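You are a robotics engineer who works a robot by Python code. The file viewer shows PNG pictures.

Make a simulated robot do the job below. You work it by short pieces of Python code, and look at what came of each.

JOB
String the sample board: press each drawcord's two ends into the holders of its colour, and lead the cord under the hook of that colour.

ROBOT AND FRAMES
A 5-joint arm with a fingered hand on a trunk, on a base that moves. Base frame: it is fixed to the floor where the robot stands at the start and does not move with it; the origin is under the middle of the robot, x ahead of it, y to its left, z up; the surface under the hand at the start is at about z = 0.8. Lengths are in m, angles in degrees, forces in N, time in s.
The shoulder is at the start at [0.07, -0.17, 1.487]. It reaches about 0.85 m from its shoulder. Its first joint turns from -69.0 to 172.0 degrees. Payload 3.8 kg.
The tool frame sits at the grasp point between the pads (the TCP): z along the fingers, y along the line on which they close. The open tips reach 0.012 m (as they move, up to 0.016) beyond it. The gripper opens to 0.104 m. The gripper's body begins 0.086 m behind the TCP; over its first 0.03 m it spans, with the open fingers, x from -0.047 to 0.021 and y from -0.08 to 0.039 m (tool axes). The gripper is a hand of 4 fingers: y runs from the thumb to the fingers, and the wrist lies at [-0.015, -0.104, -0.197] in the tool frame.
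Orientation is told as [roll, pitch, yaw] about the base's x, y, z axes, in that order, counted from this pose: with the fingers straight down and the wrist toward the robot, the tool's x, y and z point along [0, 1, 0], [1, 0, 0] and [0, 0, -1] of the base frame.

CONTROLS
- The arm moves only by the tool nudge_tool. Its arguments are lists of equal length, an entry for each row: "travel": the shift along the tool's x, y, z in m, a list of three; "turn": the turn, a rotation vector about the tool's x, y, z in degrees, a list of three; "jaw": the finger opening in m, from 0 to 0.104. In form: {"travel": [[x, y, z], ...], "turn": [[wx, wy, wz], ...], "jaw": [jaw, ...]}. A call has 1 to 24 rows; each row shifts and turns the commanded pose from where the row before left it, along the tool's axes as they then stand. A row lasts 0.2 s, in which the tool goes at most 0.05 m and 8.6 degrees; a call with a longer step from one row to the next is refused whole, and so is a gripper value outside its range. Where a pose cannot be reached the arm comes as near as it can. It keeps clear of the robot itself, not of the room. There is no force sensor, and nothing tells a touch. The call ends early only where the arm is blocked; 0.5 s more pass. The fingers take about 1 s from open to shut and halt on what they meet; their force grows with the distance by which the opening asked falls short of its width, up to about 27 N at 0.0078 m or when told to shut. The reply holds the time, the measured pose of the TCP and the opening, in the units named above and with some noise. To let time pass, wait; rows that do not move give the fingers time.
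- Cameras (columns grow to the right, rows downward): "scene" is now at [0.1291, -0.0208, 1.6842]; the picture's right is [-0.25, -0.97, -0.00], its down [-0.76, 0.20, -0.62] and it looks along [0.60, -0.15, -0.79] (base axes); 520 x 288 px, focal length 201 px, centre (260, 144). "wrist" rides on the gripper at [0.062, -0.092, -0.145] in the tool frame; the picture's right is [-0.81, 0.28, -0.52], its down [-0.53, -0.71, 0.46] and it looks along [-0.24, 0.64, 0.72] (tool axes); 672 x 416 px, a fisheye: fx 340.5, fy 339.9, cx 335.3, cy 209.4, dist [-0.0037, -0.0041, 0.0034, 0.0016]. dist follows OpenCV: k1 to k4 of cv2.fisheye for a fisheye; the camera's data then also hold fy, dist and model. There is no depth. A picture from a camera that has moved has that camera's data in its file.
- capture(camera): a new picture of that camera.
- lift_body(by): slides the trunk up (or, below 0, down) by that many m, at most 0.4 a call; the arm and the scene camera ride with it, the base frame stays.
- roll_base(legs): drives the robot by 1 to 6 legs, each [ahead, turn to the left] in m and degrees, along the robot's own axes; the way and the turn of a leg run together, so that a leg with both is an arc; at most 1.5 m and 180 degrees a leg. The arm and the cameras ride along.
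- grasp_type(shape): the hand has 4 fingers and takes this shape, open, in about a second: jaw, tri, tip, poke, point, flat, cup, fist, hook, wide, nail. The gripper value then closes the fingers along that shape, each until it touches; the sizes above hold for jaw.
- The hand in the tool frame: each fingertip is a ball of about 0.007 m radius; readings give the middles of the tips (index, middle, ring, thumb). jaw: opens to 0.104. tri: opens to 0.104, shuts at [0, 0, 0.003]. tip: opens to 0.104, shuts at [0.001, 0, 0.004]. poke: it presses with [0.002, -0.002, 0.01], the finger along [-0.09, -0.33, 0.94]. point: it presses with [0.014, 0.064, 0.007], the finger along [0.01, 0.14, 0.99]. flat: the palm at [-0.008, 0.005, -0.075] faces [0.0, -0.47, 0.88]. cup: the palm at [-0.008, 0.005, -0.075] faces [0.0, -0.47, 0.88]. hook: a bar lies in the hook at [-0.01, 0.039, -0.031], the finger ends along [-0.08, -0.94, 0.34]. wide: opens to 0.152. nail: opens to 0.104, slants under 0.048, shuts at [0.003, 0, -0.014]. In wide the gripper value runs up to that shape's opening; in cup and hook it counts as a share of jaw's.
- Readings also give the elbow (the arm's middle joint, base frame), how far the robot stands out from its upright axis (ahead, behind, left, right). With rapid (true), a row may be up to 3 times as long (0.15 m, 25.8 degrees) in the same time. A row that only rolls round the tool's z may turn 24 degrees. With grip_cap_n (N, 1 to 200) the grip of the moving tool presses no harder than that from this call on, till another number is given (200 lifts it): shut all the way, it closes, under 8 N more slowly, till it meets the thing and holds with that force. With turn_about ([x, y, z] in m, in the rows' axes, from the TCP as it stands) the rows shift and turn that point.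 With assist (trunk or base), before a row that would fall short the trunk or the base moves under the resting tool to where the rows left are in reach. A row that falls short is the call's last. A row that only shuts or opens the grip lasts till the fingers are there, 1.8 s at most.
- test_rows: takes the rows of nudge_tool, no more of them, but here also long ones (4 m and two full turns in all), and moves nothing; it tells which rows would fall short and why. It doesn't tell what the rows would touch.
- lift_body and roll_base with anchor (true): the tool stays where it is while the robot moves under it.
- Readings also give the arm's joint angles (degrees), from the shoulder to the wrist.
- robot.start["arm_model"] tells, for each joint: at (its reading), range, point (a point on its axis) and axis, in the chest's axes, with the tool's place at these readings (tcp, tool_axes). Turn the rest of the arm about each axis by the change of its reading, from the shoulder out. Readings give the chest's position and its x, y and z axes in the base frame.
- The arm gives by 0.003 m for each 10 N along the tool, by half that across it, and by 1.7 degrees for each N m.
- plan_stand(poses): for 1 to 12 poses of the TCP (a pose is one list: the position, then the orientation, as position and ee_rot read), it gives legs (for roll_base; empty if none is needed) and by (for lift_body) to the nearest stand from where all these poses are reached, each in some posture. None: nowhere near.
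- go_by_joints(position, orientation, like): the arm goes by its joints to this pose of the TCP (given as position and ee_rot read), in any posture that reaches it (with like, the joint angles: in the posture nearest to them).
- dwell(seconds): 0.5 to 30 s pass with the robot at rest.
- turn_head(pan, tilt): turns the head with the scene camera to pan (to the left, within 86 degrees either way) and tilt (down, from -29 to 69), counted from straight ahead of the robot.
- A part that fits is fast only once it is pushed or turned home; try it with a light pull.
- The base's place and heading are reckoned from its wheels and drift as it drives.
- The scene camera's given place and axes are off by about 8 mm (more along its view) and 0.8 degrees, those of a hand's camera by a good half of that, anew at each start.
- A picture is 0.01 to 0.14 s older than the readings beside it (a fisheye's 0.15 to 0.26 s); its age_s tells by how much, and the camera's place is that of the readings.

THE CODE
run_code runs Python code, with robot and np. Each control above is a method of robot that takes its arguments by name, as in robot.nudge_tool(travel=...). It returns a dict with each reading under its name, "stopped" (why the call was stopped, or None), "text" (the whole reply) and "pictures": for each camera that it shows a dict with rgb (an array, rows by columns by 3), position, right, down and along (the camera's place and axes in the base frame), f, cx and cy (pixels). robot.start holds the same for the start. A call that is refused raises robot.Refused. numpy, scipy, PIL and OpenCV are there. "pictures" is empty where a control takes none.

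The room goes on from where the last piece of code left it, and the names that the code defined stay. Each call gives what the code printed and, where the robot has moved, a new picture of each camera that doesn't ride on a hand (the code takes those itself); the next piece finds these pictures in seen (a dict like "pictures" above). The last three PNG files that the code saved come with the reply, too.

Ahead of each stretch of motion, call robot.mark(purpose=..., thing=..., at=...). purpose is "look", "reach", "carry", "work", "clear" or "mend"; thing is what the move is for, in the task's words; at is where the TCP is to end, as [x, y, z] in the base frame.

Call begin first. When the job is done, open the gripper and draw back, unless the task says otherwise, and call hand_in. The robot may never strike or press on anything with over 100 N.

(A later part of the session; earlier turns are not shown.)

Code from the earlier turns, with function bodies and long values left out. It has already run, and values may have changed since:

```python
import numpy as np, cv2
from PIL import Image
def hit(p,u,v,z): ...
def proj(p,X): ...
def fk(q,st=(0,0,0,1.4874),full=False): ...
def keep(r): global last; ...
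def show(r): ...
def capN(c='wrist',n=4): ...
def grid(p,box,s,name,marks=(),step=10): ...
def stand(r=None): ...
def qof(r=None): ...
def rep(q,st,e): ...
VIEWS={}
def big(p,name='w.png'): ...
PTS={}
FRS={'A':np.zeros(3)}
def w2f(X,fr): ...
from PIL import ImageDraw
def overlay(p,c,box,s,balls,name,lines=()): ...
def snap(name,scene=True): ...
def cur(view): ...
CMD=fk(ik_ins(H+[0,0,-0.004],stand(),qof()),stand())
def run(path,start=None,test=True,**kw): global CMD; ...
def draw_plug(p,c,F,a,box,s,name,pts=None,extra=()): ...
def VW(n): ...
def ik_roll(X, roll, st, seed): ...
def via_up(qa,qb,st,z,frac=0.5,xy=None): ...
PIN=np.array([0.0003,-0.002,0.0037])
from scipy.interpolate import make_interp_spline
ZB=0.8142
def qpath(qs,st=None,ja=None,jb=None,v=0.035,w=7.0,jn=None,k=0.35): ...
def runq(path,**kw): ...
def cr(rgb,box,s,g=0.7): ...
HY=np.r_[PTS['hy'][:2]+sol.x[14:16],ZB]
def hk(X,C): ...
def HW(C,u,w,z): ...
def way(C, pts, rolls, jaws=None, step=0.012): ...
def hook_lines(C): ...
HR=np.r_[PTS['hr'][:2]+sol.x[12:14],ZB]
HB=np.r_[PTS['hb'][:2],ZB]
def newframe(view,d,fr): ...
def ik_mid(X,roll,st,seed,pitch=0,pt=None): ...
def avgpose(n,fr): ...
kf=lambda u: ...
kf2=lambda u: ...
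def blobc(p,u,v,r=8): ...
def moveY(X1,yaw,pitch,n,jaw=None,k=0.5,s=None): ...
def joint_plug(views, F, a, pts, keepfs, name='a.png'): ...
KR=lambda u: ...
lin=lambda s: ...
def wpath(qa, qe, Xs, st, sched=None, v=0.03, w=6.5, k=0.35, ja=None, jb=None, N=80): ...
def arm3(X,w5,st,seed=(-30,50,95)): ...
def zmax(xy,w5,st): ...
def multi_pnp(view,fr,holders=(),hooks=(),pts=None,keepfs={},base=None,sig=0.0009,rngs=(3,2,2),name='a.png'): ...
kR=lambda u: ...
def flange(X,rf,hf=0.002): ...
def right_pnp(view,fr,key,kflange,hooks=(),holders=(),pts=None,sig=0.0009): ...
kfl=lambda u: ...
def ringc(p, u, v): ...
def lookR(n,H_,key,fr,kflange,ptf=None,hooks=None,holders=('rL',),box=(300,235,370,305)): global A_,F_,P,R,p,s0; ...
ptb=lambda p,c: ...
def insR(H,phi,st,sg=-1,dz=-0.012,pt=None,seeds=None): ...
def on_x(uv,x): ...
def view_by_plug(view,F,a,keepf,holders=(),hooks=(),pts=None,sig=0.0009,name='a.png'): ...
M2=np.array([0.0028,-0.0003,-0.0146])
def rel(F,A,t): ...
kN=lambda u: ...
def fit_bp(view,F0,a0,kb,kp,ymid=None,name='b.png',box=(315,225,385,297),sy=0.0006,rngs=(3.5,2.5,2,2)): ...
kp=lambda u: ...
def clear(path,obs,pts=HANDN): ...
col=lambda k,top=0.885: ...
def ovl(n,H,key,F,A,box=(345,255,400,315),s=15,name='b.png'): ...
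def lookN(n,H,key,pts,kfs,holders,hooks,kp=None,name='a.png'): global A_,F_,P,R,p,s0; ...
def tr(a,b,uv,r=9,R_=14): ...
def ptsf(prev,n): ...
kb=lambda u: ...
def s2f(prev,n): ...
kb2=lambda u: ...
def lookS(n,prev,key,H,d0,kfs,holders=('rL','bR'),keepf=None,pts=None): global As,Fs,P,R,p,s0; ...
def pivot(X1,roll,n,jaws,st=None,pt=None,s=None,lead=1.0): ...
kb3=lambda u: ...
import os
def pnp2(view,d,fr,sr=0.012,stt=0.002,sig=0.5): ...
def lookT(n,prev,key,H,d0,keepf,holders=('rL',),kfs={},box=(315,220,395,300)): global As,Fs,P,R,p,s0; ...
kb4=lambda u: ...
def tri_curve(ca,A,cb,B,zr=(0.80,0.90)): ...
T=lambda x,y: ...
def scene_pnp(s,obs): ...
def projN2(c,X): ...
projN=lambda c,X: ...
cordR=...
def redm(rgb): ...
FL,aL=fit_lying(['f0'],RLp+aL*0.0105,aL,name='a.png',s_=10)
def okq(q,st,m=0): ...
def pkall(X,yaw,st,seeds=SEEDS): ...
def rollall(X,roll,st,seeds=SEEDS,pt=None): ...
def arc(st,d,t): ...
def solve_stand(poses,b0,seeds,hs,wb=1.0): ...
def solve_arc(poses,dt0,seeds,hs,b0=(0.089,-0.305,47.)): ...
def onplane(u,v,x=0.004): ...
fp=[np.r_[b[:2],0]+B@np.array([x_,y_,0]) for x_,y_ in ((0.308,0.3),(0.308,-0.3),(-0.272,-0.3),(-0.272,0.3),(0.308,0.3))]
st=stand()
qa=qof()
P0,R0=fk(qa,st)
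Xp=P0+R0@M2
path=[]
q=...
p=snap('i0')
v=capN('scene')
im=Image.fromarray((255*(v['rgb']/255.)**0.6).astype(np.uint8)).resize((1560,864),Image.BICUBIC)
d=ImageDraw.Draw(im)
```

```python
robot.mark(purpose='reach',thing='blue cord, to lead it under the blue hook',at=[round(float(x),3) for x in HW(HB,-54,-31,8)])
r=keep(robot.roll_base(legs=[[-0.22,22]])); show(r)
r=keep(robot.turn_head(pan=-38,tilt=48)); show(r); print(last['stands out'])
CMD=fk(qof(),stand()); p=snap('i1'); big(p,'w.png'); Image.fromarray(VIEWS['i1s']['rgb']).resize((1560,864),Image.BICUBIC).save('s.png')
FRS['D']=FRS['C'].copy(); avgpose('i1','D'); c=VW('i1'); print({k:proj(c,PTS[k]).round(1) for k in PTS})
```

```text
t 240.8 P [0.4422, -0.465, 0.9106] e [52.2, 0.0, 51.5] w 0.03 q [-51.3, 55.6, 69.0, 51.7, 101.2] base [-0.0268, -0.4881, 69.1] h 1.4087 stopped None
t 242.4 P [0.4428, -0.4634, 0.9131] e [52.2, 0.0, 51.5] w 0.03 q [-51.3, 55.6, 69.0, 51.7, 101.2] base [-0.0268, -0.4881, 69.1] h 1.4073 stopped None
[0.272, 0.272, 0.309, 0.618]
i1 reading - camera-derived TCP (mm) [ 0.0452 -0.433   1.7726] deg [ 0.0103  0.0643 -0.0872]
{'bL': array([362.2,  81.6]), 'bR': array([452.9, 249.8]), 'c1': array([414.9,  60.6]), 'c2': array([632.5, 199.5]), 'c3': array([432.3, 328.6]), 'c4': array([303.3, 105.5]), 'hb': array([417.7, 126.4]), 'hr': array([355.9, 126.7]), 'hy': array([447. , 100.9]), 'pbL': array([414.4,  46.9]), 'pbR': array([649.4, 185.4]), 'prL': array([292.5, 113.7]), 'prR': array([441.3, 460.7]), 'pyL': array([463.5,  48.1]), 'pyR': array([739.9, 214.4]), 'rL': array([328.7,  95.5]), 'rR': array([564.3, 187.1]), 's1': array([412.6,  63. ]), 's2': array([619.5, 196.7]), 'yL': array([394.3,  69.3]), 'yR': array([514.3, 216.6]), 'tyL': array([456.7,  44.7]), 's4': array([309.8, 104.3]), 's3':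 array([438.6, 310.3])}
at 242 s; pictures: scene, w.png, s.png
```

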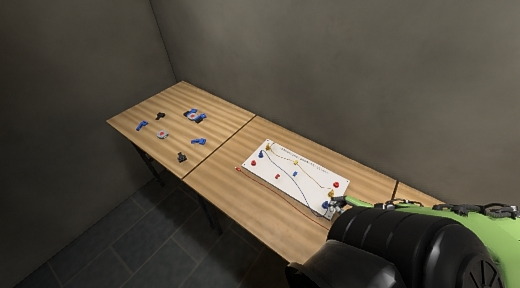

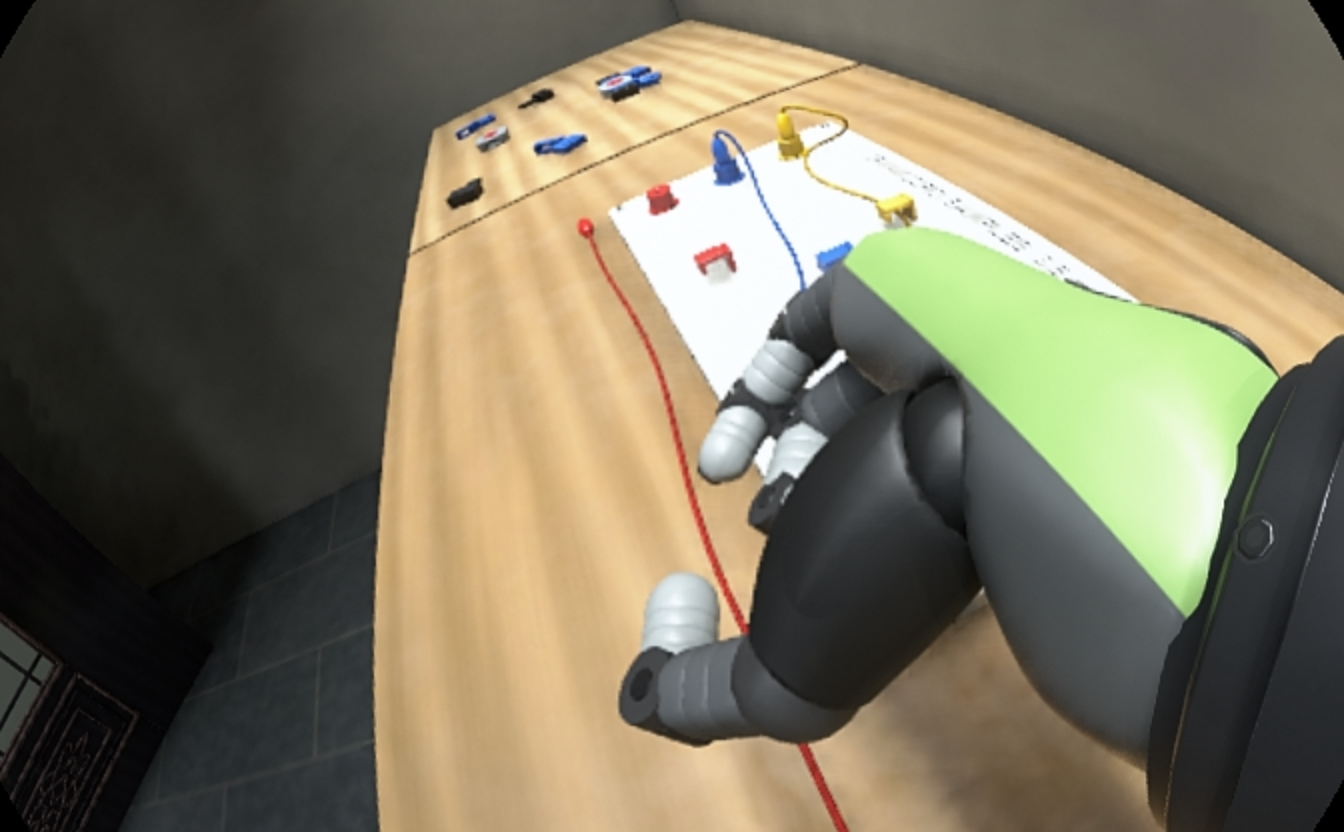

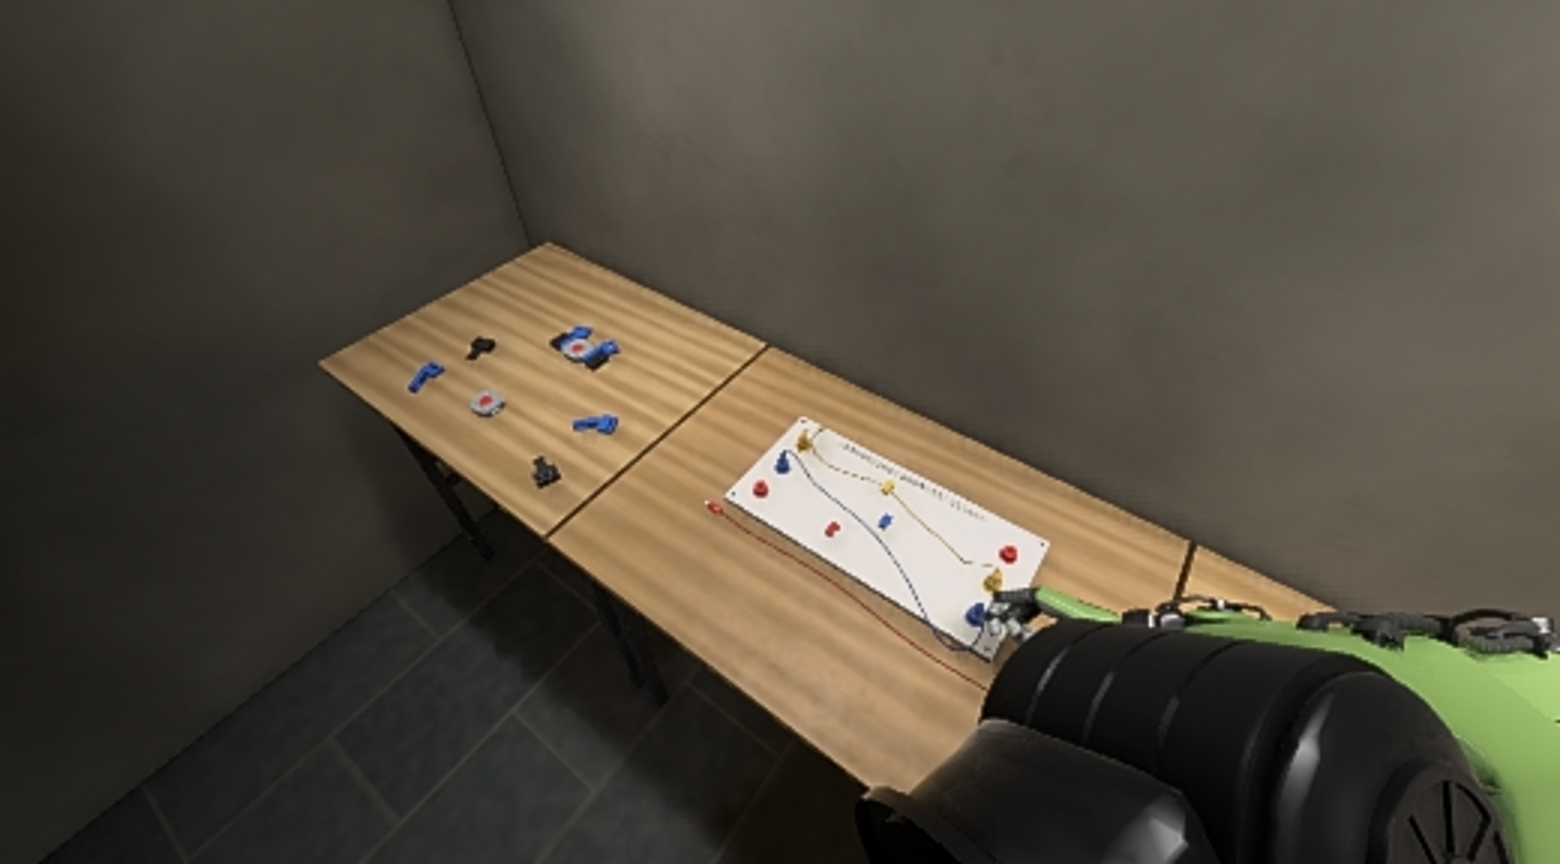

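```python
CURF='D'; st=stand(); qa=qof(); s13=st[:3]+(1.30,)
for X in (HW(HB,-56,-31,30),HW(HB,-54,-31,7.4),HW(HB,6,-31,7.4)):
    for ro in (-33,-25):
        q,c_=ik_roll(X,ro,s13,np.array([-20,50,100,-55,25.])); print(rep(q,s13,c_))
qe,c_=ik_roll(HW(HB,-56,-31,30),-33,s13,np.array([-20,50,100,-55,25.]))
for s_ in np.linspace(0,1,9):
    q=qa+(qe-qa)*s_; P_,R_=fk(q,st); print(P_.round(3),rep(q,st,0))
```

```text
q[-19  46 110 -59  19] e[-33   0  67] elbow[ 0.36 -0.62  1.07] wrist z 1.02 
q[-11  41 107 -75  32] e[-25   0  44] elbow[ 0.36 -0.58  1.04] wrist z 1.03 
q[-20  44 106 -52  15] e[-33   0  71] elbow[ 0.36 -0.62  1.06] wrist z 1.00 
q[-13  41 104 -67  29] e[-25   0  49] elbow[ 0.35 -0.59  1.04] wrist z 1.01 
q[-11  44  95 -57  20] e[-33   0  58] elbow[ 0.37 -0.58  1.05] wrist z 1.00 
q[ -3  41  91 -71  34] e[-25   0  35] elbow[ 0.37 -0.55  1.04] wrist z 1.01 
[ 0.442 -0.464  0.911] q[-51  56  69  52 101] e[52  0 52] elbow[ 0.37 -0.7   1.26] wrist z 1.02 
[ 0.46  -0.423  0.888] q[-47  54  74  38  91] e[41 -6 52] elbow[ 0.37 -0.7   1.25] wrist z 1.02 
[ 0.479 -0.386  0.875] q[-43  53  79  24  81] e[ 29 -11  54] elbow[ 0.37 -0.69  1.24] wrist z 1.02 
[ 0.498 -0.354  0.87 ] q[-39  52  84  10  70] e[ 17 -14  56] elbow[ 0.37 -0.68  1.23] wrist z 1.02 
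[ 0.515 -0.326  0.873] q[-35  51  89  -4  60] e[  6 -15  59] elbow[ 0.36 -0.67  1.21] wrist z 1.03 
[ 0.529 -0.305  0.884] q[-31  49  95 -17  50] e[ -6 -14  62] elbow[ 0.36 -0.66  1.2 ] wrist z 1.05 
[ 0.54  -0.291  0.903] q[-27  48 100 -31  39] e[-16 -11  65] elbow[ 0.36 -0.64  1.19] wrist z 1.07 
[ 0.545 -0.282  0.926] q[-23  47 105 -45  29] e[-25  -6  66] elbow[ 0.36 -0.63  1.18] wrist z 1.10 
[ 0.546 -0.28   0.955] q[-19  46 110 -59  19] e[-33   0  67] elbow[ 0.36 -0.62  1.17] wrist z 1.13
at 242 s; pictures: none, as the robot has not moved
```

```python
r=keep(robot.grasp_type(shape='tip')); show(r); JAW=0.104
st=stand(); qa=qof()
path,qs=wpath(qa,qe,[np.array([0.468,-0.405,0.928]),np.array([0.518,-0.322,0.945])],st,sched=[qa[3:]+(qe[3:]-qa[3:])*f for f in (0.3,0.7)],v=0.03,w=6.8,ja=0.104,jb=0.0)
print(np.array(qs).round()[::2]); print(min(P_[2] for P_,_,_ in path))
r=runq(path,grip_cap_n=8); JAW=0.0
p=snap('i2'); avgpose('i2','D'); big(p,'w.png'); c=VW('i2'); print({k:proj(c,PTS[k]).round(1).tolist() for k in ('s1','s2','s3','s4','rL','rR')})
```

```text
t 243.3 P [0.4428, -0.4633, 0.9131] e [52.2, 0.0, 51.5] w 0.0987 q [-51.3, 55.6, 69.0, 51.7, 101.2] base [-0.0268, -0.4881, 69.1] h 1.4073 stopped None
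rows 24 worst mm 72.5 q min [-66.  56.  69. -59.  19.] max [-51. 116. 125.  52. 101.]
[[-53.  58.  72.  49.  99.]
 [-56.  64.  77.  42.  94.]
 [-59.  72.  83.  35.  89.]
 [-62.  80.  88.  28.  84.]
 [-66.  91.  92.  22.  79.]
 [-66.  96.  97.  11.  71.]
 [-64.  98. 103.  -3.  60.]
 [-65. 104. 107. -12.  54.]
 [-66. 109. 111. -22.  46.]
 [-66. 112. 115. -34.  37.]
 [-66. 114. 120. -45.  29.]
 [-66. 116. 123. -55.  22.]]
0.9129093949707779
t 248.6 P [0.539, -0.31, 1.0298] e [-54.1, 50.5, 122.7] w 0.0 q [-65.6, 115.7, 125.2, -59.0, 17.9] base [-0.0268, -0.4881, 69.1] h 1.4075 stopped None
i2 reading - camera-derived TCP (mm) [0.9293 0.1096 0.873 ] deg [-0.1155  0.0161 -0.1852]
{'s1': [362.5, 248.1], 's2': [64.8, 206.2], 's3': [103.9, 13.1], 's4': [440.1, 150.3], 'rL': [419.6, 167.4], 'rR': [96.5, 181.8]}
at 249 s; pictures: scene, w.png
```

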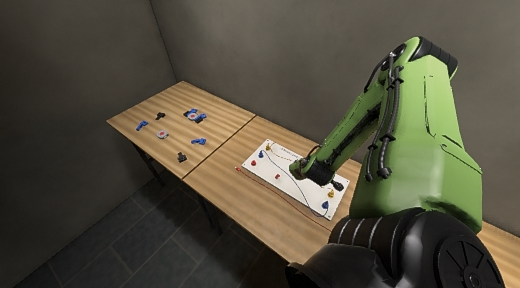

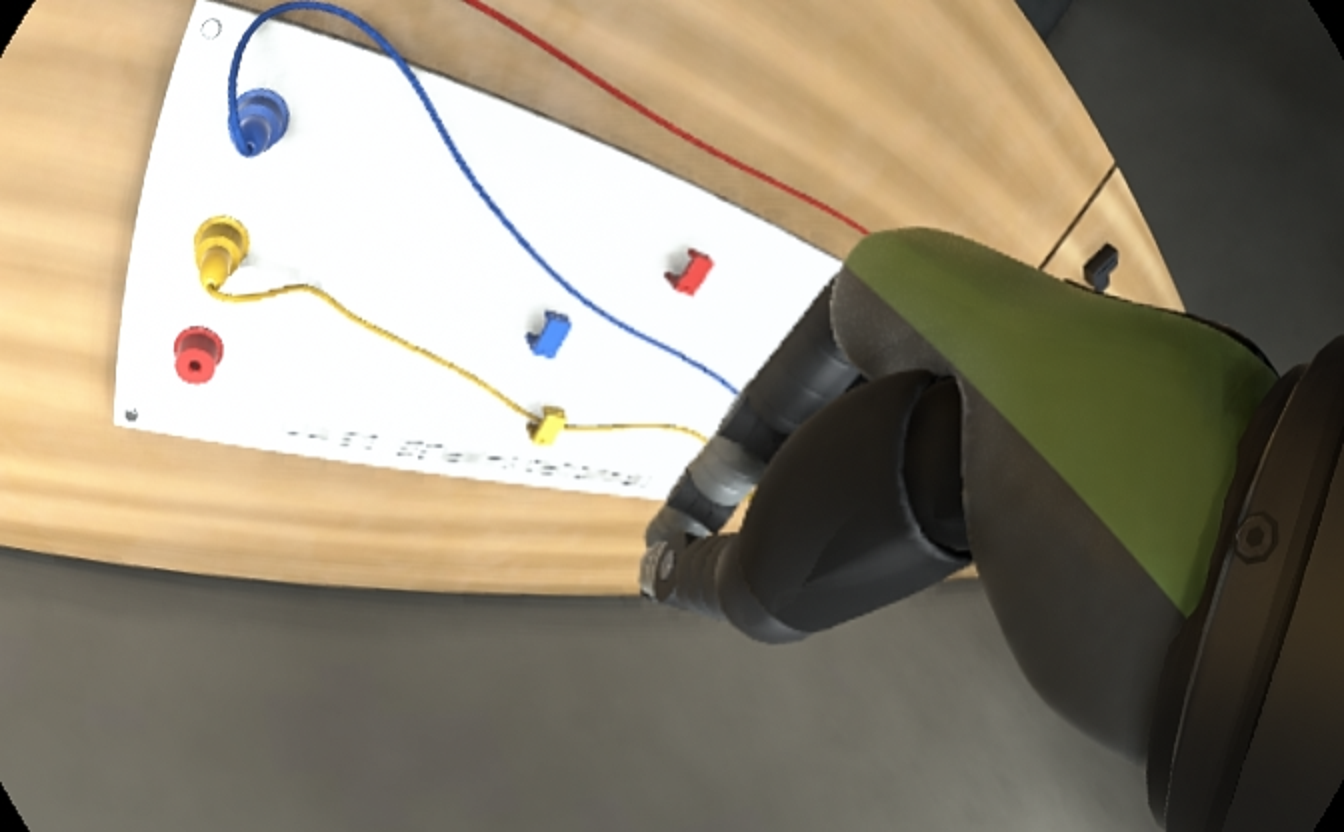

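```python
_wp=wpath
def wpath(qa,qe,*a,**k):
    path,qs=_wp(qa,qe,*a,**k); assert np.abs(qs[-1]-qe).max()<0.5,('branch',qs[-1].round(),qe.round()); return path,qs
c=VW('i2'); ims=[]
for k in ('s2','s3','rR'):
    u,v=proj(c,PTS[k]); u,v=int(u),int(v); grid(p,(u-18,max(0,v-18),u+18,max(0,v-18)+36),9,'t.png',[proj(c,PTS[k])],5); ims.append(np.array(Image.open('t.png')))
Image.fromarray(np.hstack(ims)).save('a.png'); os.remove('t.png')
st=stand(); qa=qof()
for s_ in np.linspace(0,1,9):
    q=qa+(qe-qa)*s_; P_,R_=fk(q,st); print(P_.round(3),rep(q,st,0))
```

```text
[ 0.538 -0.31   1.028] q[-66 116 125 -59  18] e[-54  50 123] elbow[ 0.49 -0.46  1.44] wrist z 1.19 
[ 0.564 -0.32   1.039] q[-60 107 123 -59  18] e[-59  44 111] elbow[ 0.49 -0.5   1.43] wrist z 1.19 
[ 0.583 -0.33   1.043] q[-54  98 121 -59  18] e[-60  37 101] elbow[ 0.49 -0.55  1.41] wrist z 1.19 
[ 0.595 -0.339  1.039] q[-48  89 119 -59  18] e[-60  30  94] elbow[ 0.48 -0.59  1.38] wrist z 1.19 
[ 0.6   -0.344  1.029] q[-42  81 118 -59  18] e[-57  23  87] elbow[ 0.46 -0.62  1.35] wrist z 1.18 
[ 0.597 -0.343  1.014] q[-37  72 116 -59  18] e[-53  16  82] elbow[ 0.44 -0.63  1.31] wrist z 1.17 
[ 0.587 -0.332  0.995] q[-31  63 114 -59  18] e[-47  10  76] elbow[ 0.42 -0.64  1.26] wrist z 1.16 
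[ 0.57  -0.311  0.974] q[-25  55 112 -59  19] e[-41   5  72] elbow[ 0.39 -0.63  1.22] wrist z 1.14 
[ 0.546 -0.28   0.955] q[-19  46 110 -59  19] e[-33   0  67] elbow[ 0.36 -0.62  1.17] wrist z 1.13
at 249 s; pictures: a.png
```

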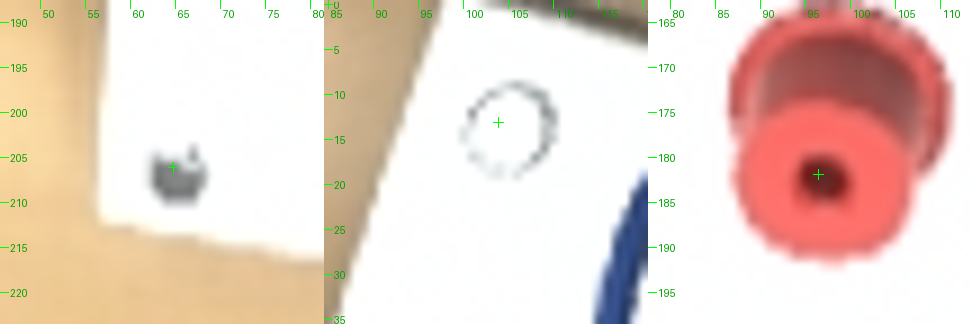

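```python
newframe('i2',{'s2':(65.4,206.6),'s3':(105.0,13.9),'rR':(97.1,182.6)},'D')
c=VW('i2')
for x_,y_ in ((700,366),(650,342),(600,312),(560,280),(520,240),(480,190),(450,140),(410,75)): print(hk(hit(c,x_/2-.25,y_/2-.25,ZB+0.002),HB).round())
qe,c_=ik_roll(HW(HB,-56,-31,32),-33,s13,qe)
path=qpath([qa,qe],ja=0,jb=0,w=7.0); print(len(path))
r=runq(path); assert np.abs(qof()-qe).max()<2
p=snap('i3'); avgpose('i3','D'); big(p,'w.png'); print(hk(CMD[0]+CMD[1]@PIN,HB))
```

```text
D [-0.9  0.4] 0.09 rms 0.08 view shift [-0.   0.  -0.4]
[ -1. 117.   2.]
[-8. 70.  2.]
[-17.  27.   2.]
[-29.  -6.   2.]
[-44. -38.   2.]
[-62. -70.   2.]
[-80. -94.   2.]
[-102. -125.    2.]
13
t 252.2 P [0.5489, -0.2793, 0.9547] e [-33.1, 0.2, 66.8] w 0.0 q [-18.6, 45.4, 109.6, -59.6, 18.3] base [-0.0268, -0.4881, 69.1] h 1.4075 stopped None
i3 reading - camera-derived TCP (mm) [ 0.1115 -0.4142 -0.2243] deg [ 0.1338 -0.0808 -0.0206]
[-55.2203 -31.3348 139.5   ]
at 252 s; pictures: scene, w.png
```

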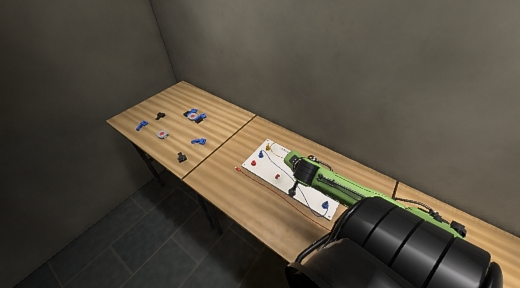

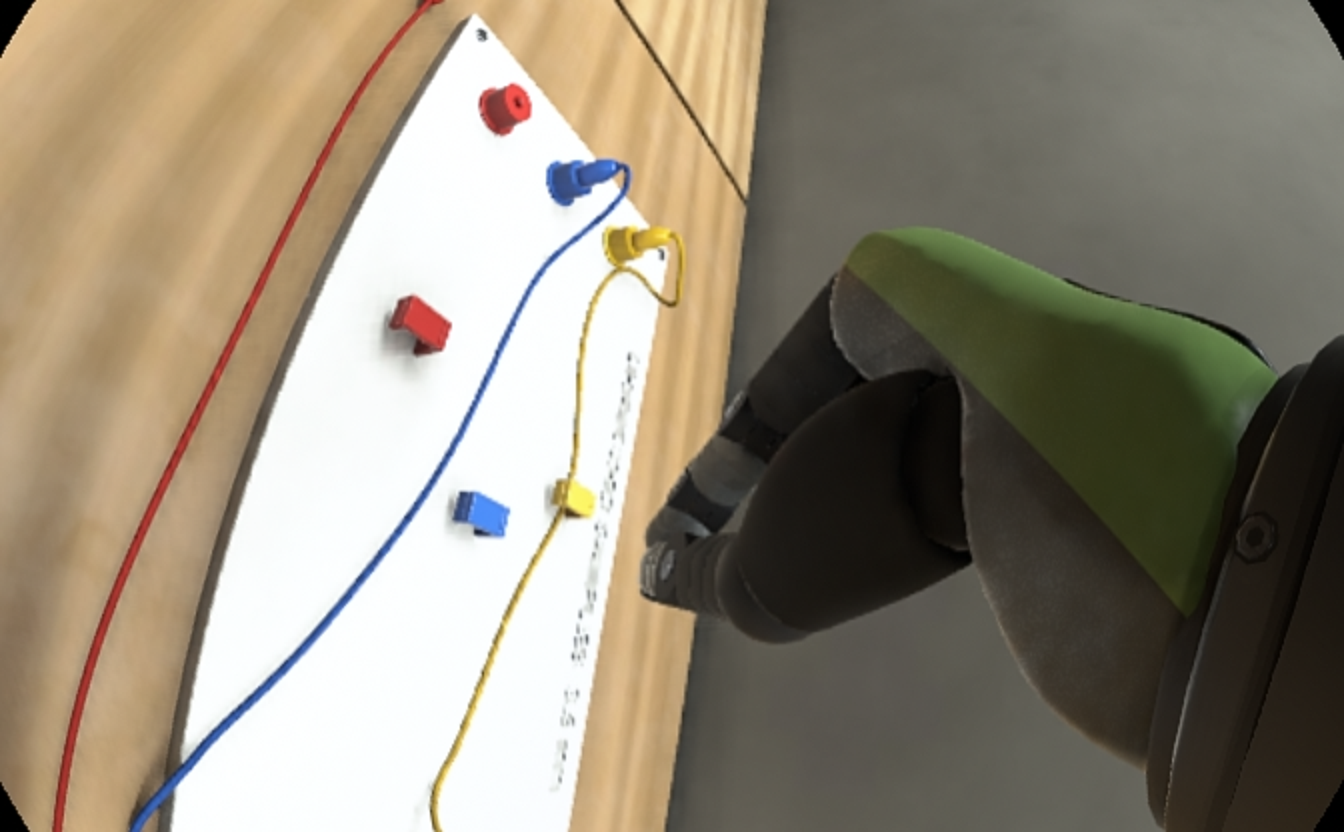

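```python
def centerline(rgb,col,pts,r=4):
    # refine hand-picked points across the cord
    a=rgb.astype(np.float32); sc={'b':a[...,2]-a[...,0],'r':a[...,0]-a[...,1]-0.3*(a[...,1]-a[...,2]),'y':a[...,1]-a[...,2]}[col]; pts=np.array(pts,float); out=[]
    d=np.r_[0,np.cumsum(np.linalg.norm(np.diff(pts,axis=0),axis=1))]; sp=make_interp_spline(d,pts,k=2); S=np.arange(0,d[-1],3.0)
    for x,t in zip(sp(S),sp(S,1)):
        n=np.array([t[1],-t[0]])/np.linalg.norm(t); ts=np.arange(-r,r+.01,0.25); Q=x+np.outer(ts,n); g=cv2.remap(sc,Q[:,0].astype(np.float32)[None],Q[:,1].astype(np.float32)[None],cv2.INTER_LINEAR)[0]
        w=np.clip(g-(g.max()+g.min())/2,0,None); out.append(x+n*(w@ts)/w.sum())
    return np.array(out)
H2=lambda L:[(x/2-.25,y/2-.25) for x,y in L]
multi_pnp('i3','D',holders=('rL',),hooks=(HY,HB,HR),pts={'s4':blobc(p,241,17.5,6)})
A2=centerline(VIEWS['i2']['rgb'],'b',H2([(730,388),(700,366),(650,342),(600,312),(560,280),(520,240),(480,190),(450,140),(410,75)]))
A3=centerline(VIEWS['i3']['rgb'],'b',H2([(545,266),(510,330),(470,412),(430,485),(380,555),(320,630),(250,700),(190,765)]))
c2,c3=VW('i2'),VW('i3')
for z in (0.002,0.005,0.008):
    X2=np.array([hk(hit(c2,*x,ZB+z),HB) for x in A2]); X3=np.array([hk(hit(c3,*x,ZB+z),HB) for x in A3])
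    print(z,[(w_,round(np.interp(w_,X2[::-1,1],X2[::-1,0]),1),round(np.interp(w_,X3[::-1,1],X3[::-1,0]),1)) for w_ in (60,30,0,-30,-45,-70)])
r=keep(robot.lift_body(by=-0.1075)); show(r); CMD=fk(qof(),stand())
p=snap('i4'); avgpose('i4','D'); big(p,'w.png'); multi_pnp('i4','D',holders=('rL',),hooks=(HY,HB,HR)); s0=cur('i4'); print(hk(s0[0]+s0[1]@PIN,w2f(HB,'D')),hk(CMD[0]+CMD[1]@PIN,w2f(HB,'D')),p['tips'][[0,3]])
```

```text
i3 [('rL', 43, np.float64(0.35)), ('h', 46, np.float64(0.36)), ('h', 58, np.float64(0.43)), ('h', 65, np.float64(0.45))] moved [1.5 1.1 0. ] [ 0.1  -0.06 -0.03]
0.002 [(60, np.float64(-10.3), np.float64(-9.7)), (30, np.float64(-16.8), np.float64(-16.0)), (0, np.float64(-26.3), np.float64(-25.9)), (-30, np.float64(-39.9), np.float64(-39.4)), (-45, np.float64(-47.7), np.float64(-47.3)), (-70, np.float64(-62.0), np.float64(-61.6))]
0.005 [(60, np.float64(-11.5), np.float64(-12.0)), (30, np.float64(-17.7), np.float64(-18.2)), (0, np.float64(-27.0), np.float64(-28.0)), (-30, np.float64(-40.4), np.float64(-41.3)), (-45, np.float64(-48.1), np.float64(-49.2)), (-70, np.float64(-62.2), np.float64(-63.5))]
0.008 [(60, np.float64(-12.7), np.float64(-14.3)), (30, np.float64(-18.6), np.float64(-20.4)), (0, np.float64(-27.7), np.float64(-30.0)), (-30, np.float64(-40.8), np.float64(-43.3)), (-45, np.float64(-48.6), np.float64(-51.1)), (-70, np.float64(-62.5), np.float64(-65.5))]
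t 254.0 P [0.5487, -0.2806, 0.8481] e [-33.1, 0.3, 66.8] w 0.0 q [-18.8, 45.6, 109.6, -59.5, 18.5] base [-0.0268, -0.4881, 69.1] h 1.3029 stopped None
i4 reading - camera-derived TCP (mm) [-0.3677 -0.3442  0.0442] deg [ 0.0361  0.0781 -0.0282]
i4 [('rL', 44, np.float64(0.35)), ('h', 20, np.float64(0.81)), ('h', 74, np.float64(0.25))] moved [ 1.2  0.9 -0.9] [ 0.11  0.02 -0.08]
[-53.0165 -31.6191  30.5963] [-54.6198 -32.8159  32.3852] [[ 0.0021  0.002   0.004 ]
 [ 0.0003 -0.0059  0.0033]]
at 254 s; pictures: scene, w.png
```

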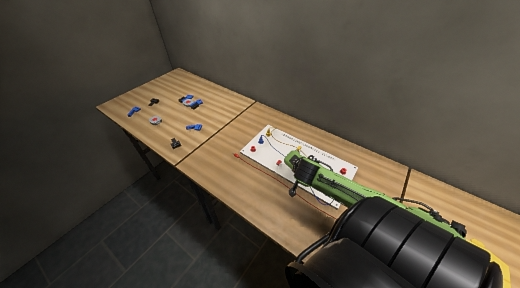

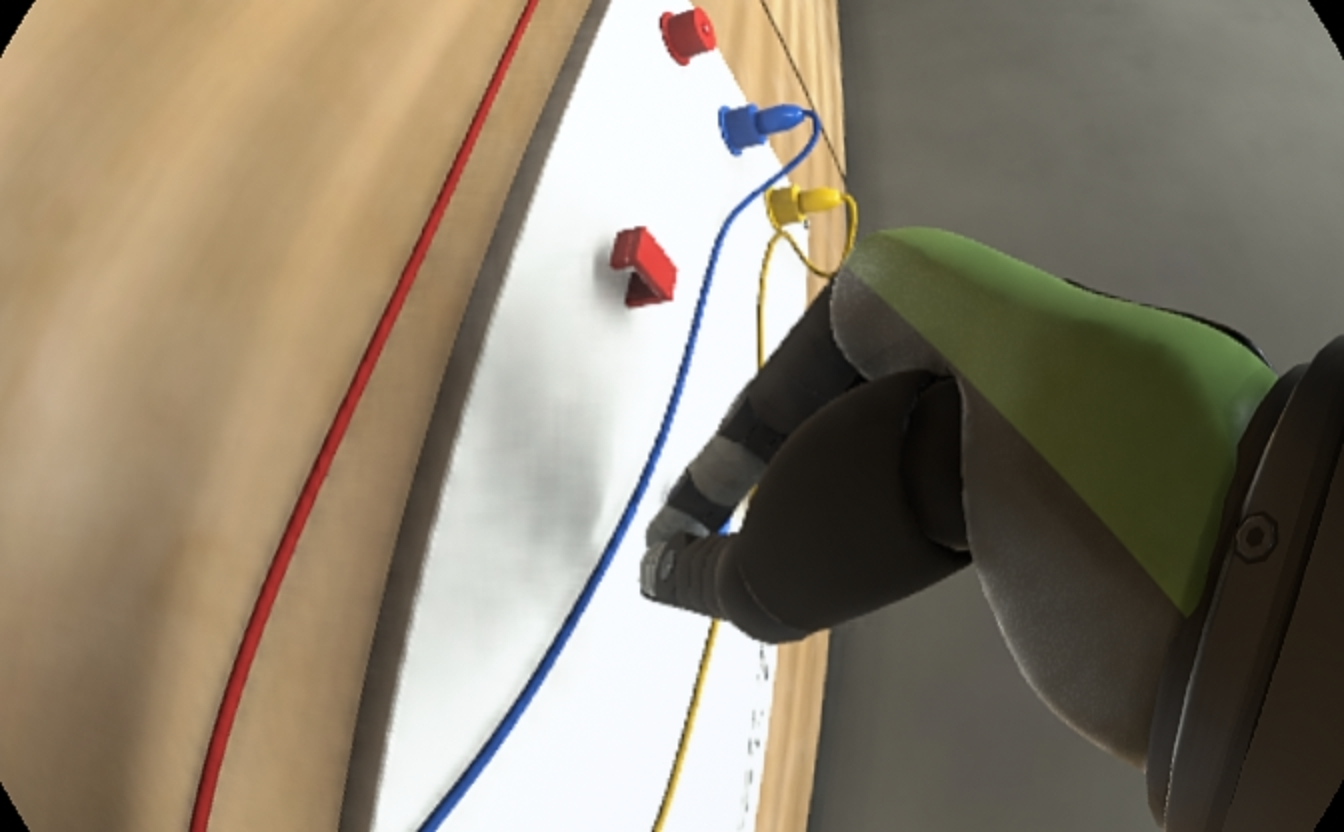

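```python
robot.mark(purpose='work',thing='blue cord: lead it under the blue hook',at=[round(float(x),3) for x in HW(HB,1,-31,9)])
path=way(HB,[(-58,-31,13),(-54,-31,7.9),(-40,-31,7.6),(-20,-31,7.6),(1,-31,7.6)],[-33]*5,step=0.007)
for P_,R_,j in path: print(hk(P_+R_@PIN,w2f(HB,'D')).round(1),end=' ')
r=run(path,start=s0,test=False)
p=snap('i5'); avgpose('i5','D'); big(p,'w.png'); Image.fromarray(cr(p['rgb'],(270,170,400,350),5)).save('b.png')
```

```text
q[-12  44  96 -56  19] e[-33   0  59] elbow[ 0.37 -0.59  1.06] wrist z 1.00  12
[-55.7 -31.4  24.9] [-57.5 -31.1  18.9] [-58.  -31.   13.5] [-55.7 -31.    8.7] [-50.3 -31.    7.7] [-42.2 -31.    7.6] [-34.  -31.    7.6] [-25.6 -31.    7.6] [-17.6 -31.    7.6] [-10.4 -31.    7.6] [ -4.1 -31.    7.6] [  1.  -31.    7.6] t 256.8 P [0.6017, -0.2822, 0.8262] e [-32.7, -0.3, 59.2] w 0.0 q [-11.7, 43.8, 96.4, -56.0, 19.3] base [-0.0268, -0.4881, 69.1] h 1.3029 stopped None
i5 reading - camera-derived TCP (mm) [-0.0697 -0.043   0.4527] deg [ 0.1399 -0.0132  0.1012]
at 257 s; pictures: scene, w.png, b.png
```

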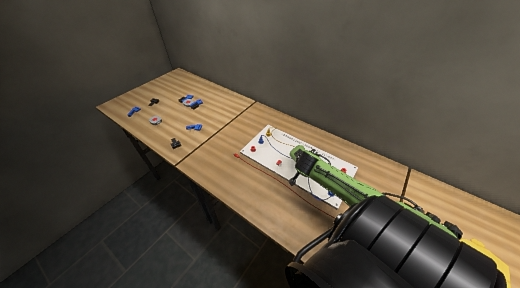

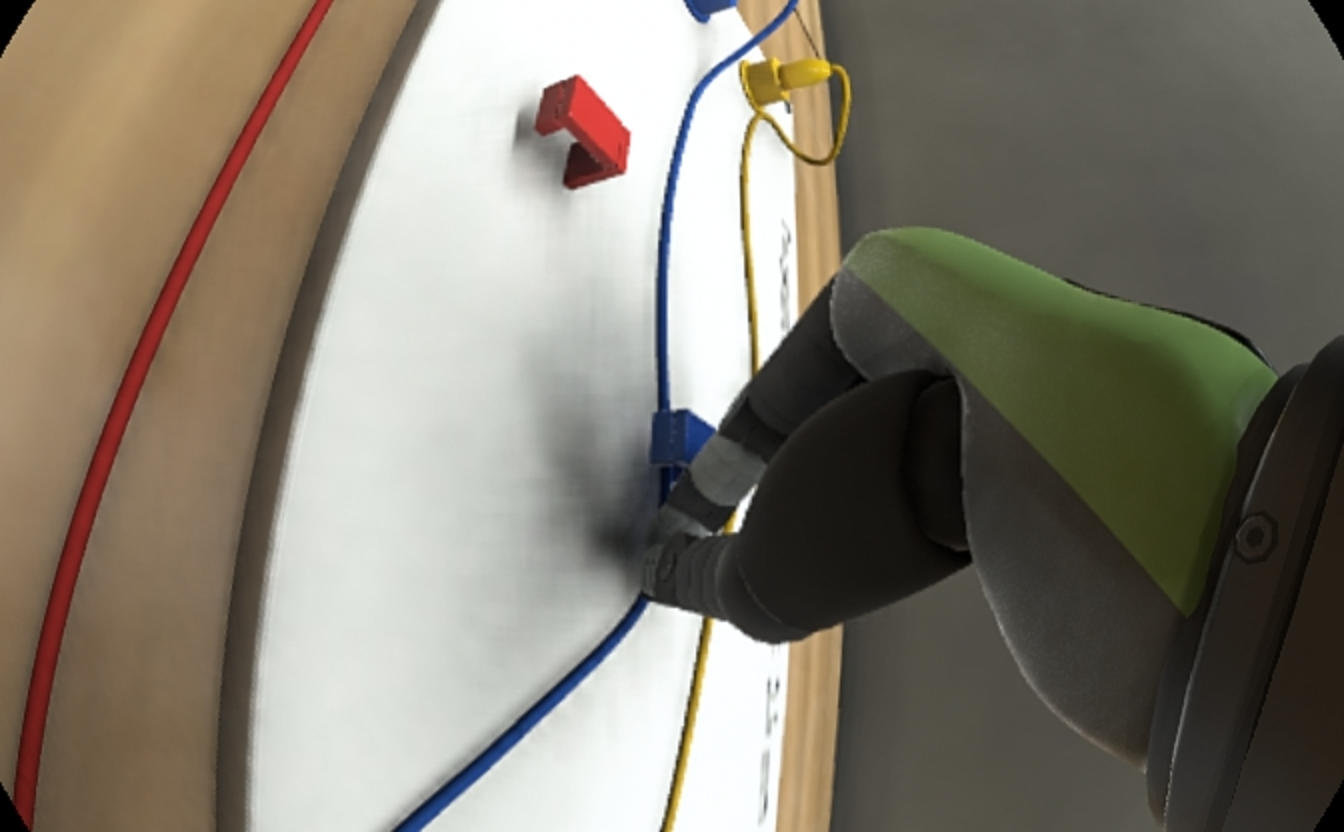

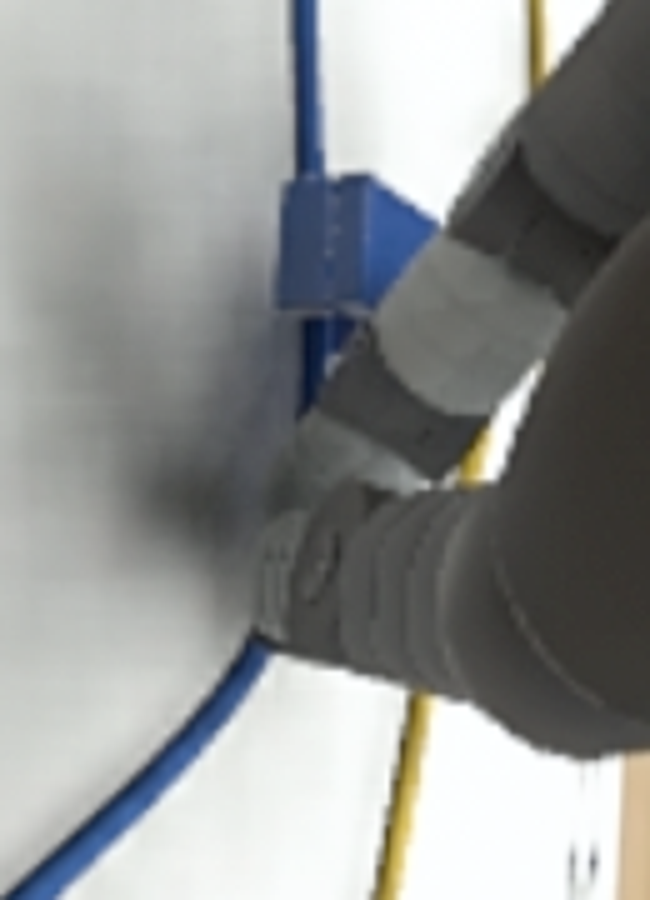

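```python
multi_pnp('i5','D',holders=(),hooks=(HR,),rngs=(3,2,2)); c=VW('i5'); s0=cur('i5'); print(hk(s0[0]+s0[1]@PIN,w2f(HB,'D')))
for x_,y_ in ((668,200),(661,300),(663,400),(666,480),(640,605),(590,662),(500,742),(410,825)): print(hk(hit(c,x_/2-.25,y_/2-.25,ZB+0.002),HB).round(1))
overlay(p,c,(290,180,380,270),9,[],'a.png',hook_lines(HB))
```

```text
i5 [('h', 101, np.float64(0.26))] moved [ 0.   0.2 -0.3] [-0.01  0.02  0.01]
[ -0.9027 -29.9402   8.159 ]
[-6.2 79.   2. ]
[-5.  43.4  2. ]
[ 0.7 14.3  2. ]
[ 5.8 -7.6  2. ]
[ -2.7 -43.1   2. ]
[-23.  -58.2   2. ]
[-51.8 -75.3   2. ]
[-74.3 -90.    2. ]
at 257 s; pictures: a.png
```

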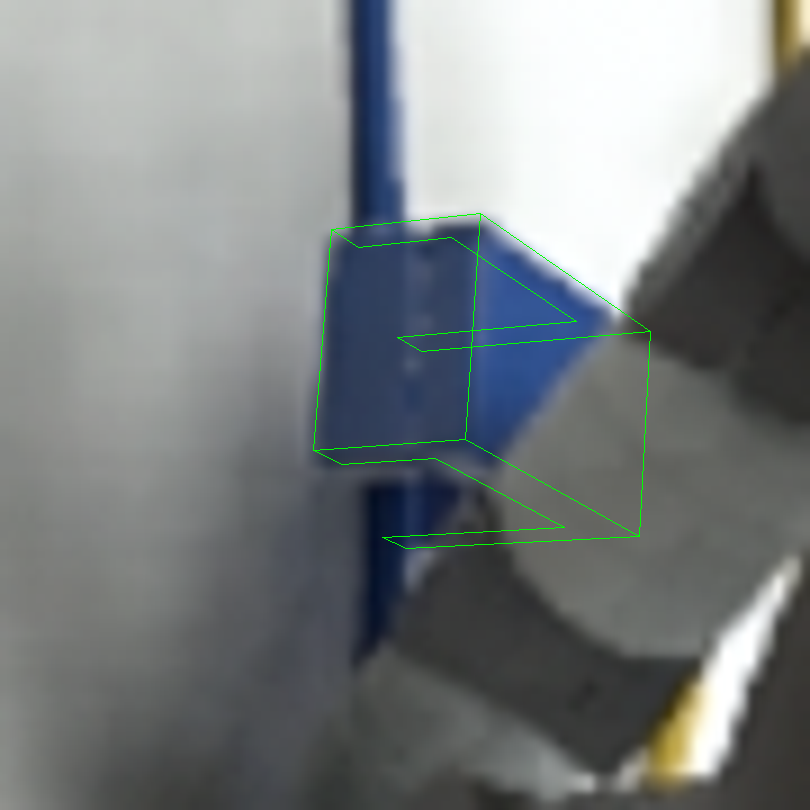

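```python
robot.mark(purpose='clear',thing='blue cord',at=[round(float(x),3) for x in HW(HB,-45,-5,72)])
path=way(HB,[(-6,-31,12),(-22,-30,40),(-45,-5,70)],[-33,-32,-30],step=0.016)
r=run(path,start=s0,test=False)
r=keep(robot.grasp_type(shape='nail')); show(r); JAW=0.104
p=snap('i6'); avgpose('i6','D'); big(p,'w.png'); multi_pnp('i6','D',holders=('rL',),hooks=(HY,HB,HR)); c=VW('i6')
```

```text
q[ -6  41 109 -78  22] e[-30   0  51] elbow[ 0.37 -0.56  1.05] wrist z 1.07  6
t 258.5 P [0.5613, -0.2543, 0.8878] e [-30.3, 0.0, 51.1] w 0.0 q [-6.0, 41.6, 109.1, -77.8, 21.8] base [-0.0268, -0.4881, 69.1] h 1.3029 stopped None
t 259.4 P [0.5616, -0.2542, 0.8877] e [-30.3, -0.1, 51.1] w 0.0952 q [-6.0, 41.6, 109.1, -77.7, 21.8] base [-0.0268, -0.4881, 69.1] h 1.3029 stopped None
i6 reading - camera-derived TCP (mm) [ 0.7031  0.4088 -0.0686] deg [ 0.0492 -0.1351  0.0053]
i6 [('rL', 27, np.float64(0.3)), ('h', 48, np.float64(0.22)), ('h', 64, np.float64(0.25)), ('h', 83, np.float64(0.41))] moved [ 1.9  0.4 -1.8] [ 0.15  0.02 -0.02]
at 263 s; pictures: scene, w.png
```

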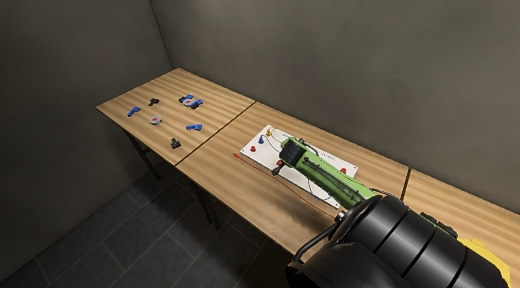

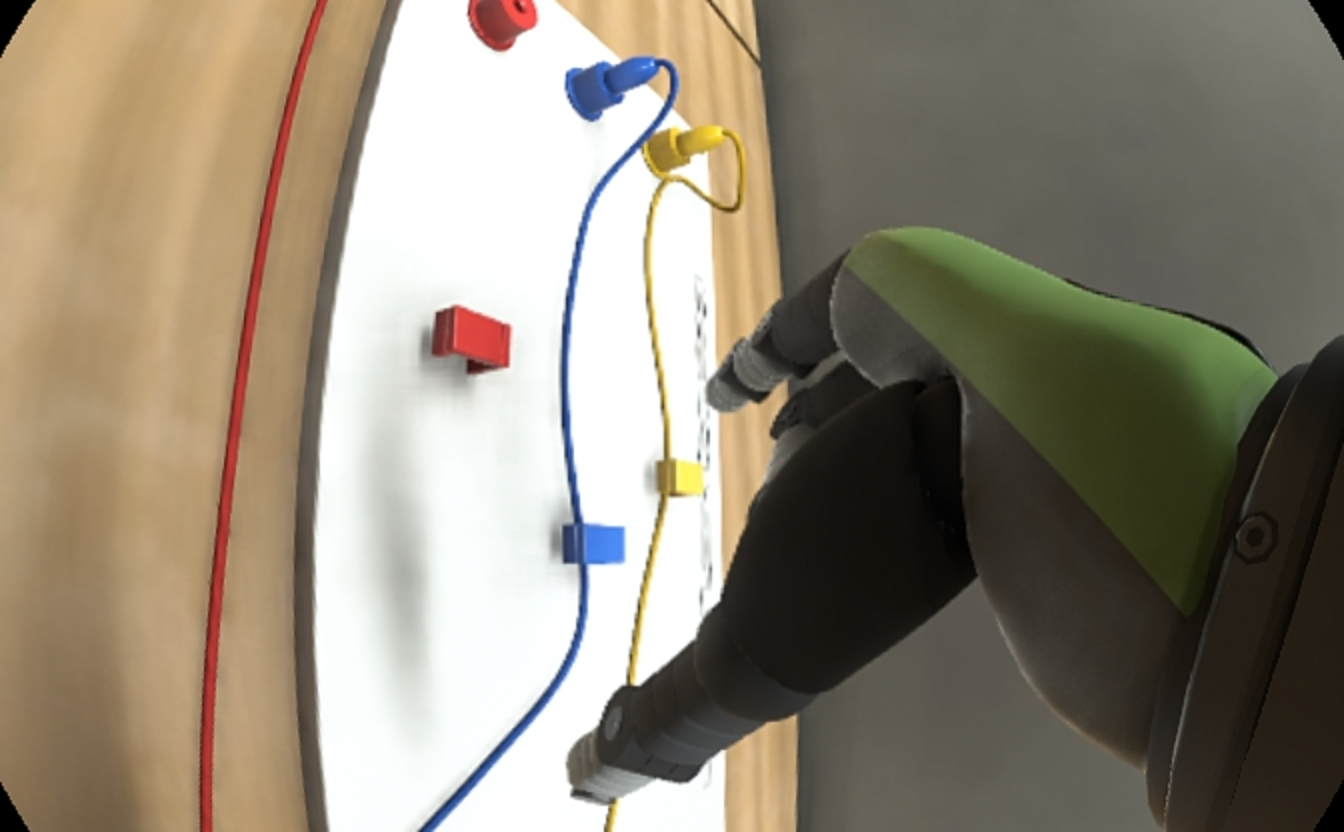

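```python
for x_,y_ in ((567,450),(577,512),(584,575),(580,630)): print(hk(hit(c,x_/2-.25,y_/2-.25,ZB+0.002),HB).round(1))
st=stand(); qa=qof(); XLh=w2f([0.4955,0.0015,0.842],'D')
qe=ik_mid(XLh,32,st,np.array([19,14,67,-41,64.]),pt=M2); print(rep(qe,st,0)); print(rep(ik_mid(XLh-[0,0,0.0335],32,st,qe,pt=M2),st,0))
for s_ in np.linspace(0,1,7):
    q=qa+(qe-qa)*s_; P_,R_=fk(q,st); print(P_.round(3),(P_+R_@M2).round(3),rep(q,st,0))
path=qpath([qa,qe],ja=0.104,jb=0.02,w=7.0); print(len(path)); print(clear(path,[col('rL',0.832),col('bL')]).round(3).T)
```

```text
[-3.5 34.6  2. ]
[ 2.5 12.1  2. ]
[  6.4 -11.3   2. ]
[  3.6 -31.8   2. ]
q[ 20  16  71 -47  66] e[32  0 14] elbow[ 0.29 -0.39  1.01] wrist z 0.99 
q[ 21  15  63 -39  65] e[32  0 15] elbow[ 0.29 -0.38  1.01] wrist z 0.95 
[ 0.561 -0.255  0.889] [ 0.553 -0.249  0.9  ] q[ -6  42 109 -78  22] e[-30   0  51] elbow[ 0.37 -0.56  1.05] wrist z 1.07 
[ 0.561 -0.219  0.869] [ 0.555 -0.214  0.882] q[ -2  37 103 -73  29] e[-20  -4  45] elbow[ 0.36 -0.54  1.03] wrist z 1.05 
[ 0.557 -0.179  0.853] [ 0.552 -0.176  0.866] q[  3  33  97 -67  37] e[-10  -7  38] elbow[ 0.34 -0.51  1.02] wrist z 1.04 
[ 0.549 -0.136  0.84 ] [ 0.545 -0.135  0.854] q[  7  29  90 -62  44] e[ 1 -8 31] elbow[ 0.33 -0.48  1.01] wrist z 1.02 
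[ 0.536 -0.091  0.831] [ 0.534 -0.092  0.846] q[ 11  24  84 -57  52] e[12 -7 24] elbow[ 0.32 -0.45  1.01] wrist z 1.01 
[ 0.518 -0.043  0.827] [ 0.518 -0.046  0.841] q[ 16  20  78 -52  59] e[22 -4 19] elbow[ 0.31 -0.42  1.  ] wrist z 1.00 
[0.496 0.007 0.828] [0.497 0.001 0.842] q[ 20  16  71 -47  66] e[32  0 14] elbow[ 0.29 -0.39  1.01] wrist z 0.99 
11
[[0.892 0.883 0.874 0.865 0.856 0.849 0.844 0.841 0.84  0.84  0.841]
 [0.174 0.158 0.14  0.119 0.096 0.071 0.046 0.03  0.031 0.031 0.035]
 [0.156 0.142 0.125 0.108 0.09  0.073 0.062 0.06  0.067 0.068 0.075]]
at 263 s; pictures: none, as the robot has not moved
```

```python
qm=via_up(qa,qe,st,0.868,0.62); path=qpath([qa,qm,qe],ja=0.104,jb=0.02,w=7.0,jn=7); print(len(path),clear(path,[col('rL',0.832),col('bL')]).round(3).min(0))
robot.mark(purpose='reach',thing='red drawcord, left end',at=[0.49,0.006,0.797])
r=runq(path); JAW=0.02
p=snap('j0'); avgpose('j0','D'); big(p,'w.png'); c=VW('j0'); print({k:proj(c,PTS[k]).round(1).tolist() for k in ('s1','s4','rL','c4')},proj(c,FL))
```

```text
11 [0.841 0.035 0.065]
t 266.5 P [0.4955, 0.0079, 0.8271] e [31.9, 0.1, 14.4] w 0.0202 q [20.1, 15.7, 71.4, -46.7, 66.3] base [-0.0268, -0.4881, 69.1] h 1.3029 stopped None
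j0 reading - camera-derived TCP (mm) [-0.6442 -0.6111  0.6141] deg [-0.036  -0.0646  0.0174]
{'s1': [493.5, 110.4], 's4': [403.1, 254.3], 'rL': [480.4, 229.0], 'c4': [378.0, 259.5]} [341.4522 285.6488]
at 266 s; pictures: scene, w.png
```

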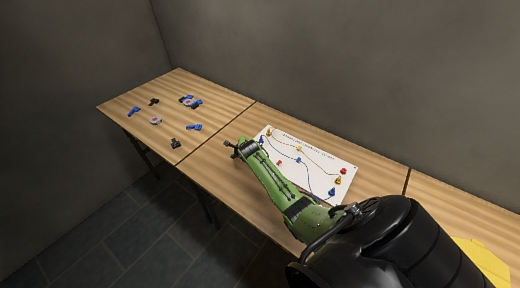

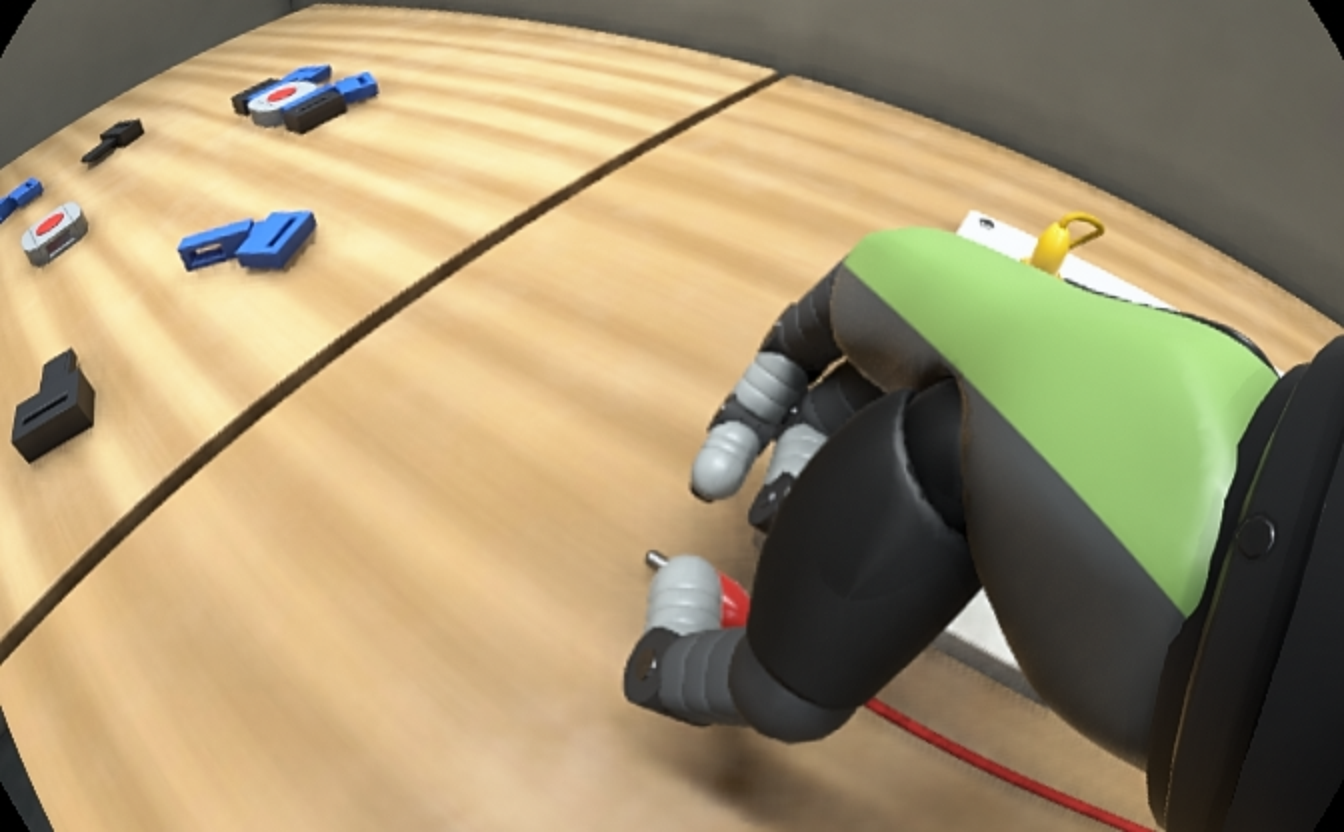

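```python
print(blobc(p,493,112,7))
draw_plug(p,c,FL,aL,(310,255,390,325),10,'a.png')
grid(p,(470,95,520,130),10,'b.png',[proj(c,PTS['s1']),proj(c,PTS['c1'])],5)
P,R=cur('j0'); print((P+p['tips']@R.T).round(4),CMD[0]+CMD[1]@M2)
```

```text
(492.8918918918919, 111.009009009009)
[[ 0.5122  0.0069  0.8411]
 [ 0.5004 -0.0248  0.8637]
 [ 0.5007 -0.0443  0.8615]
 [ 0.4802 -0.0032  0.8431]] [0.4968 0.0013 0.842 ]
at 266 s; pictures: a.png, b.png
```

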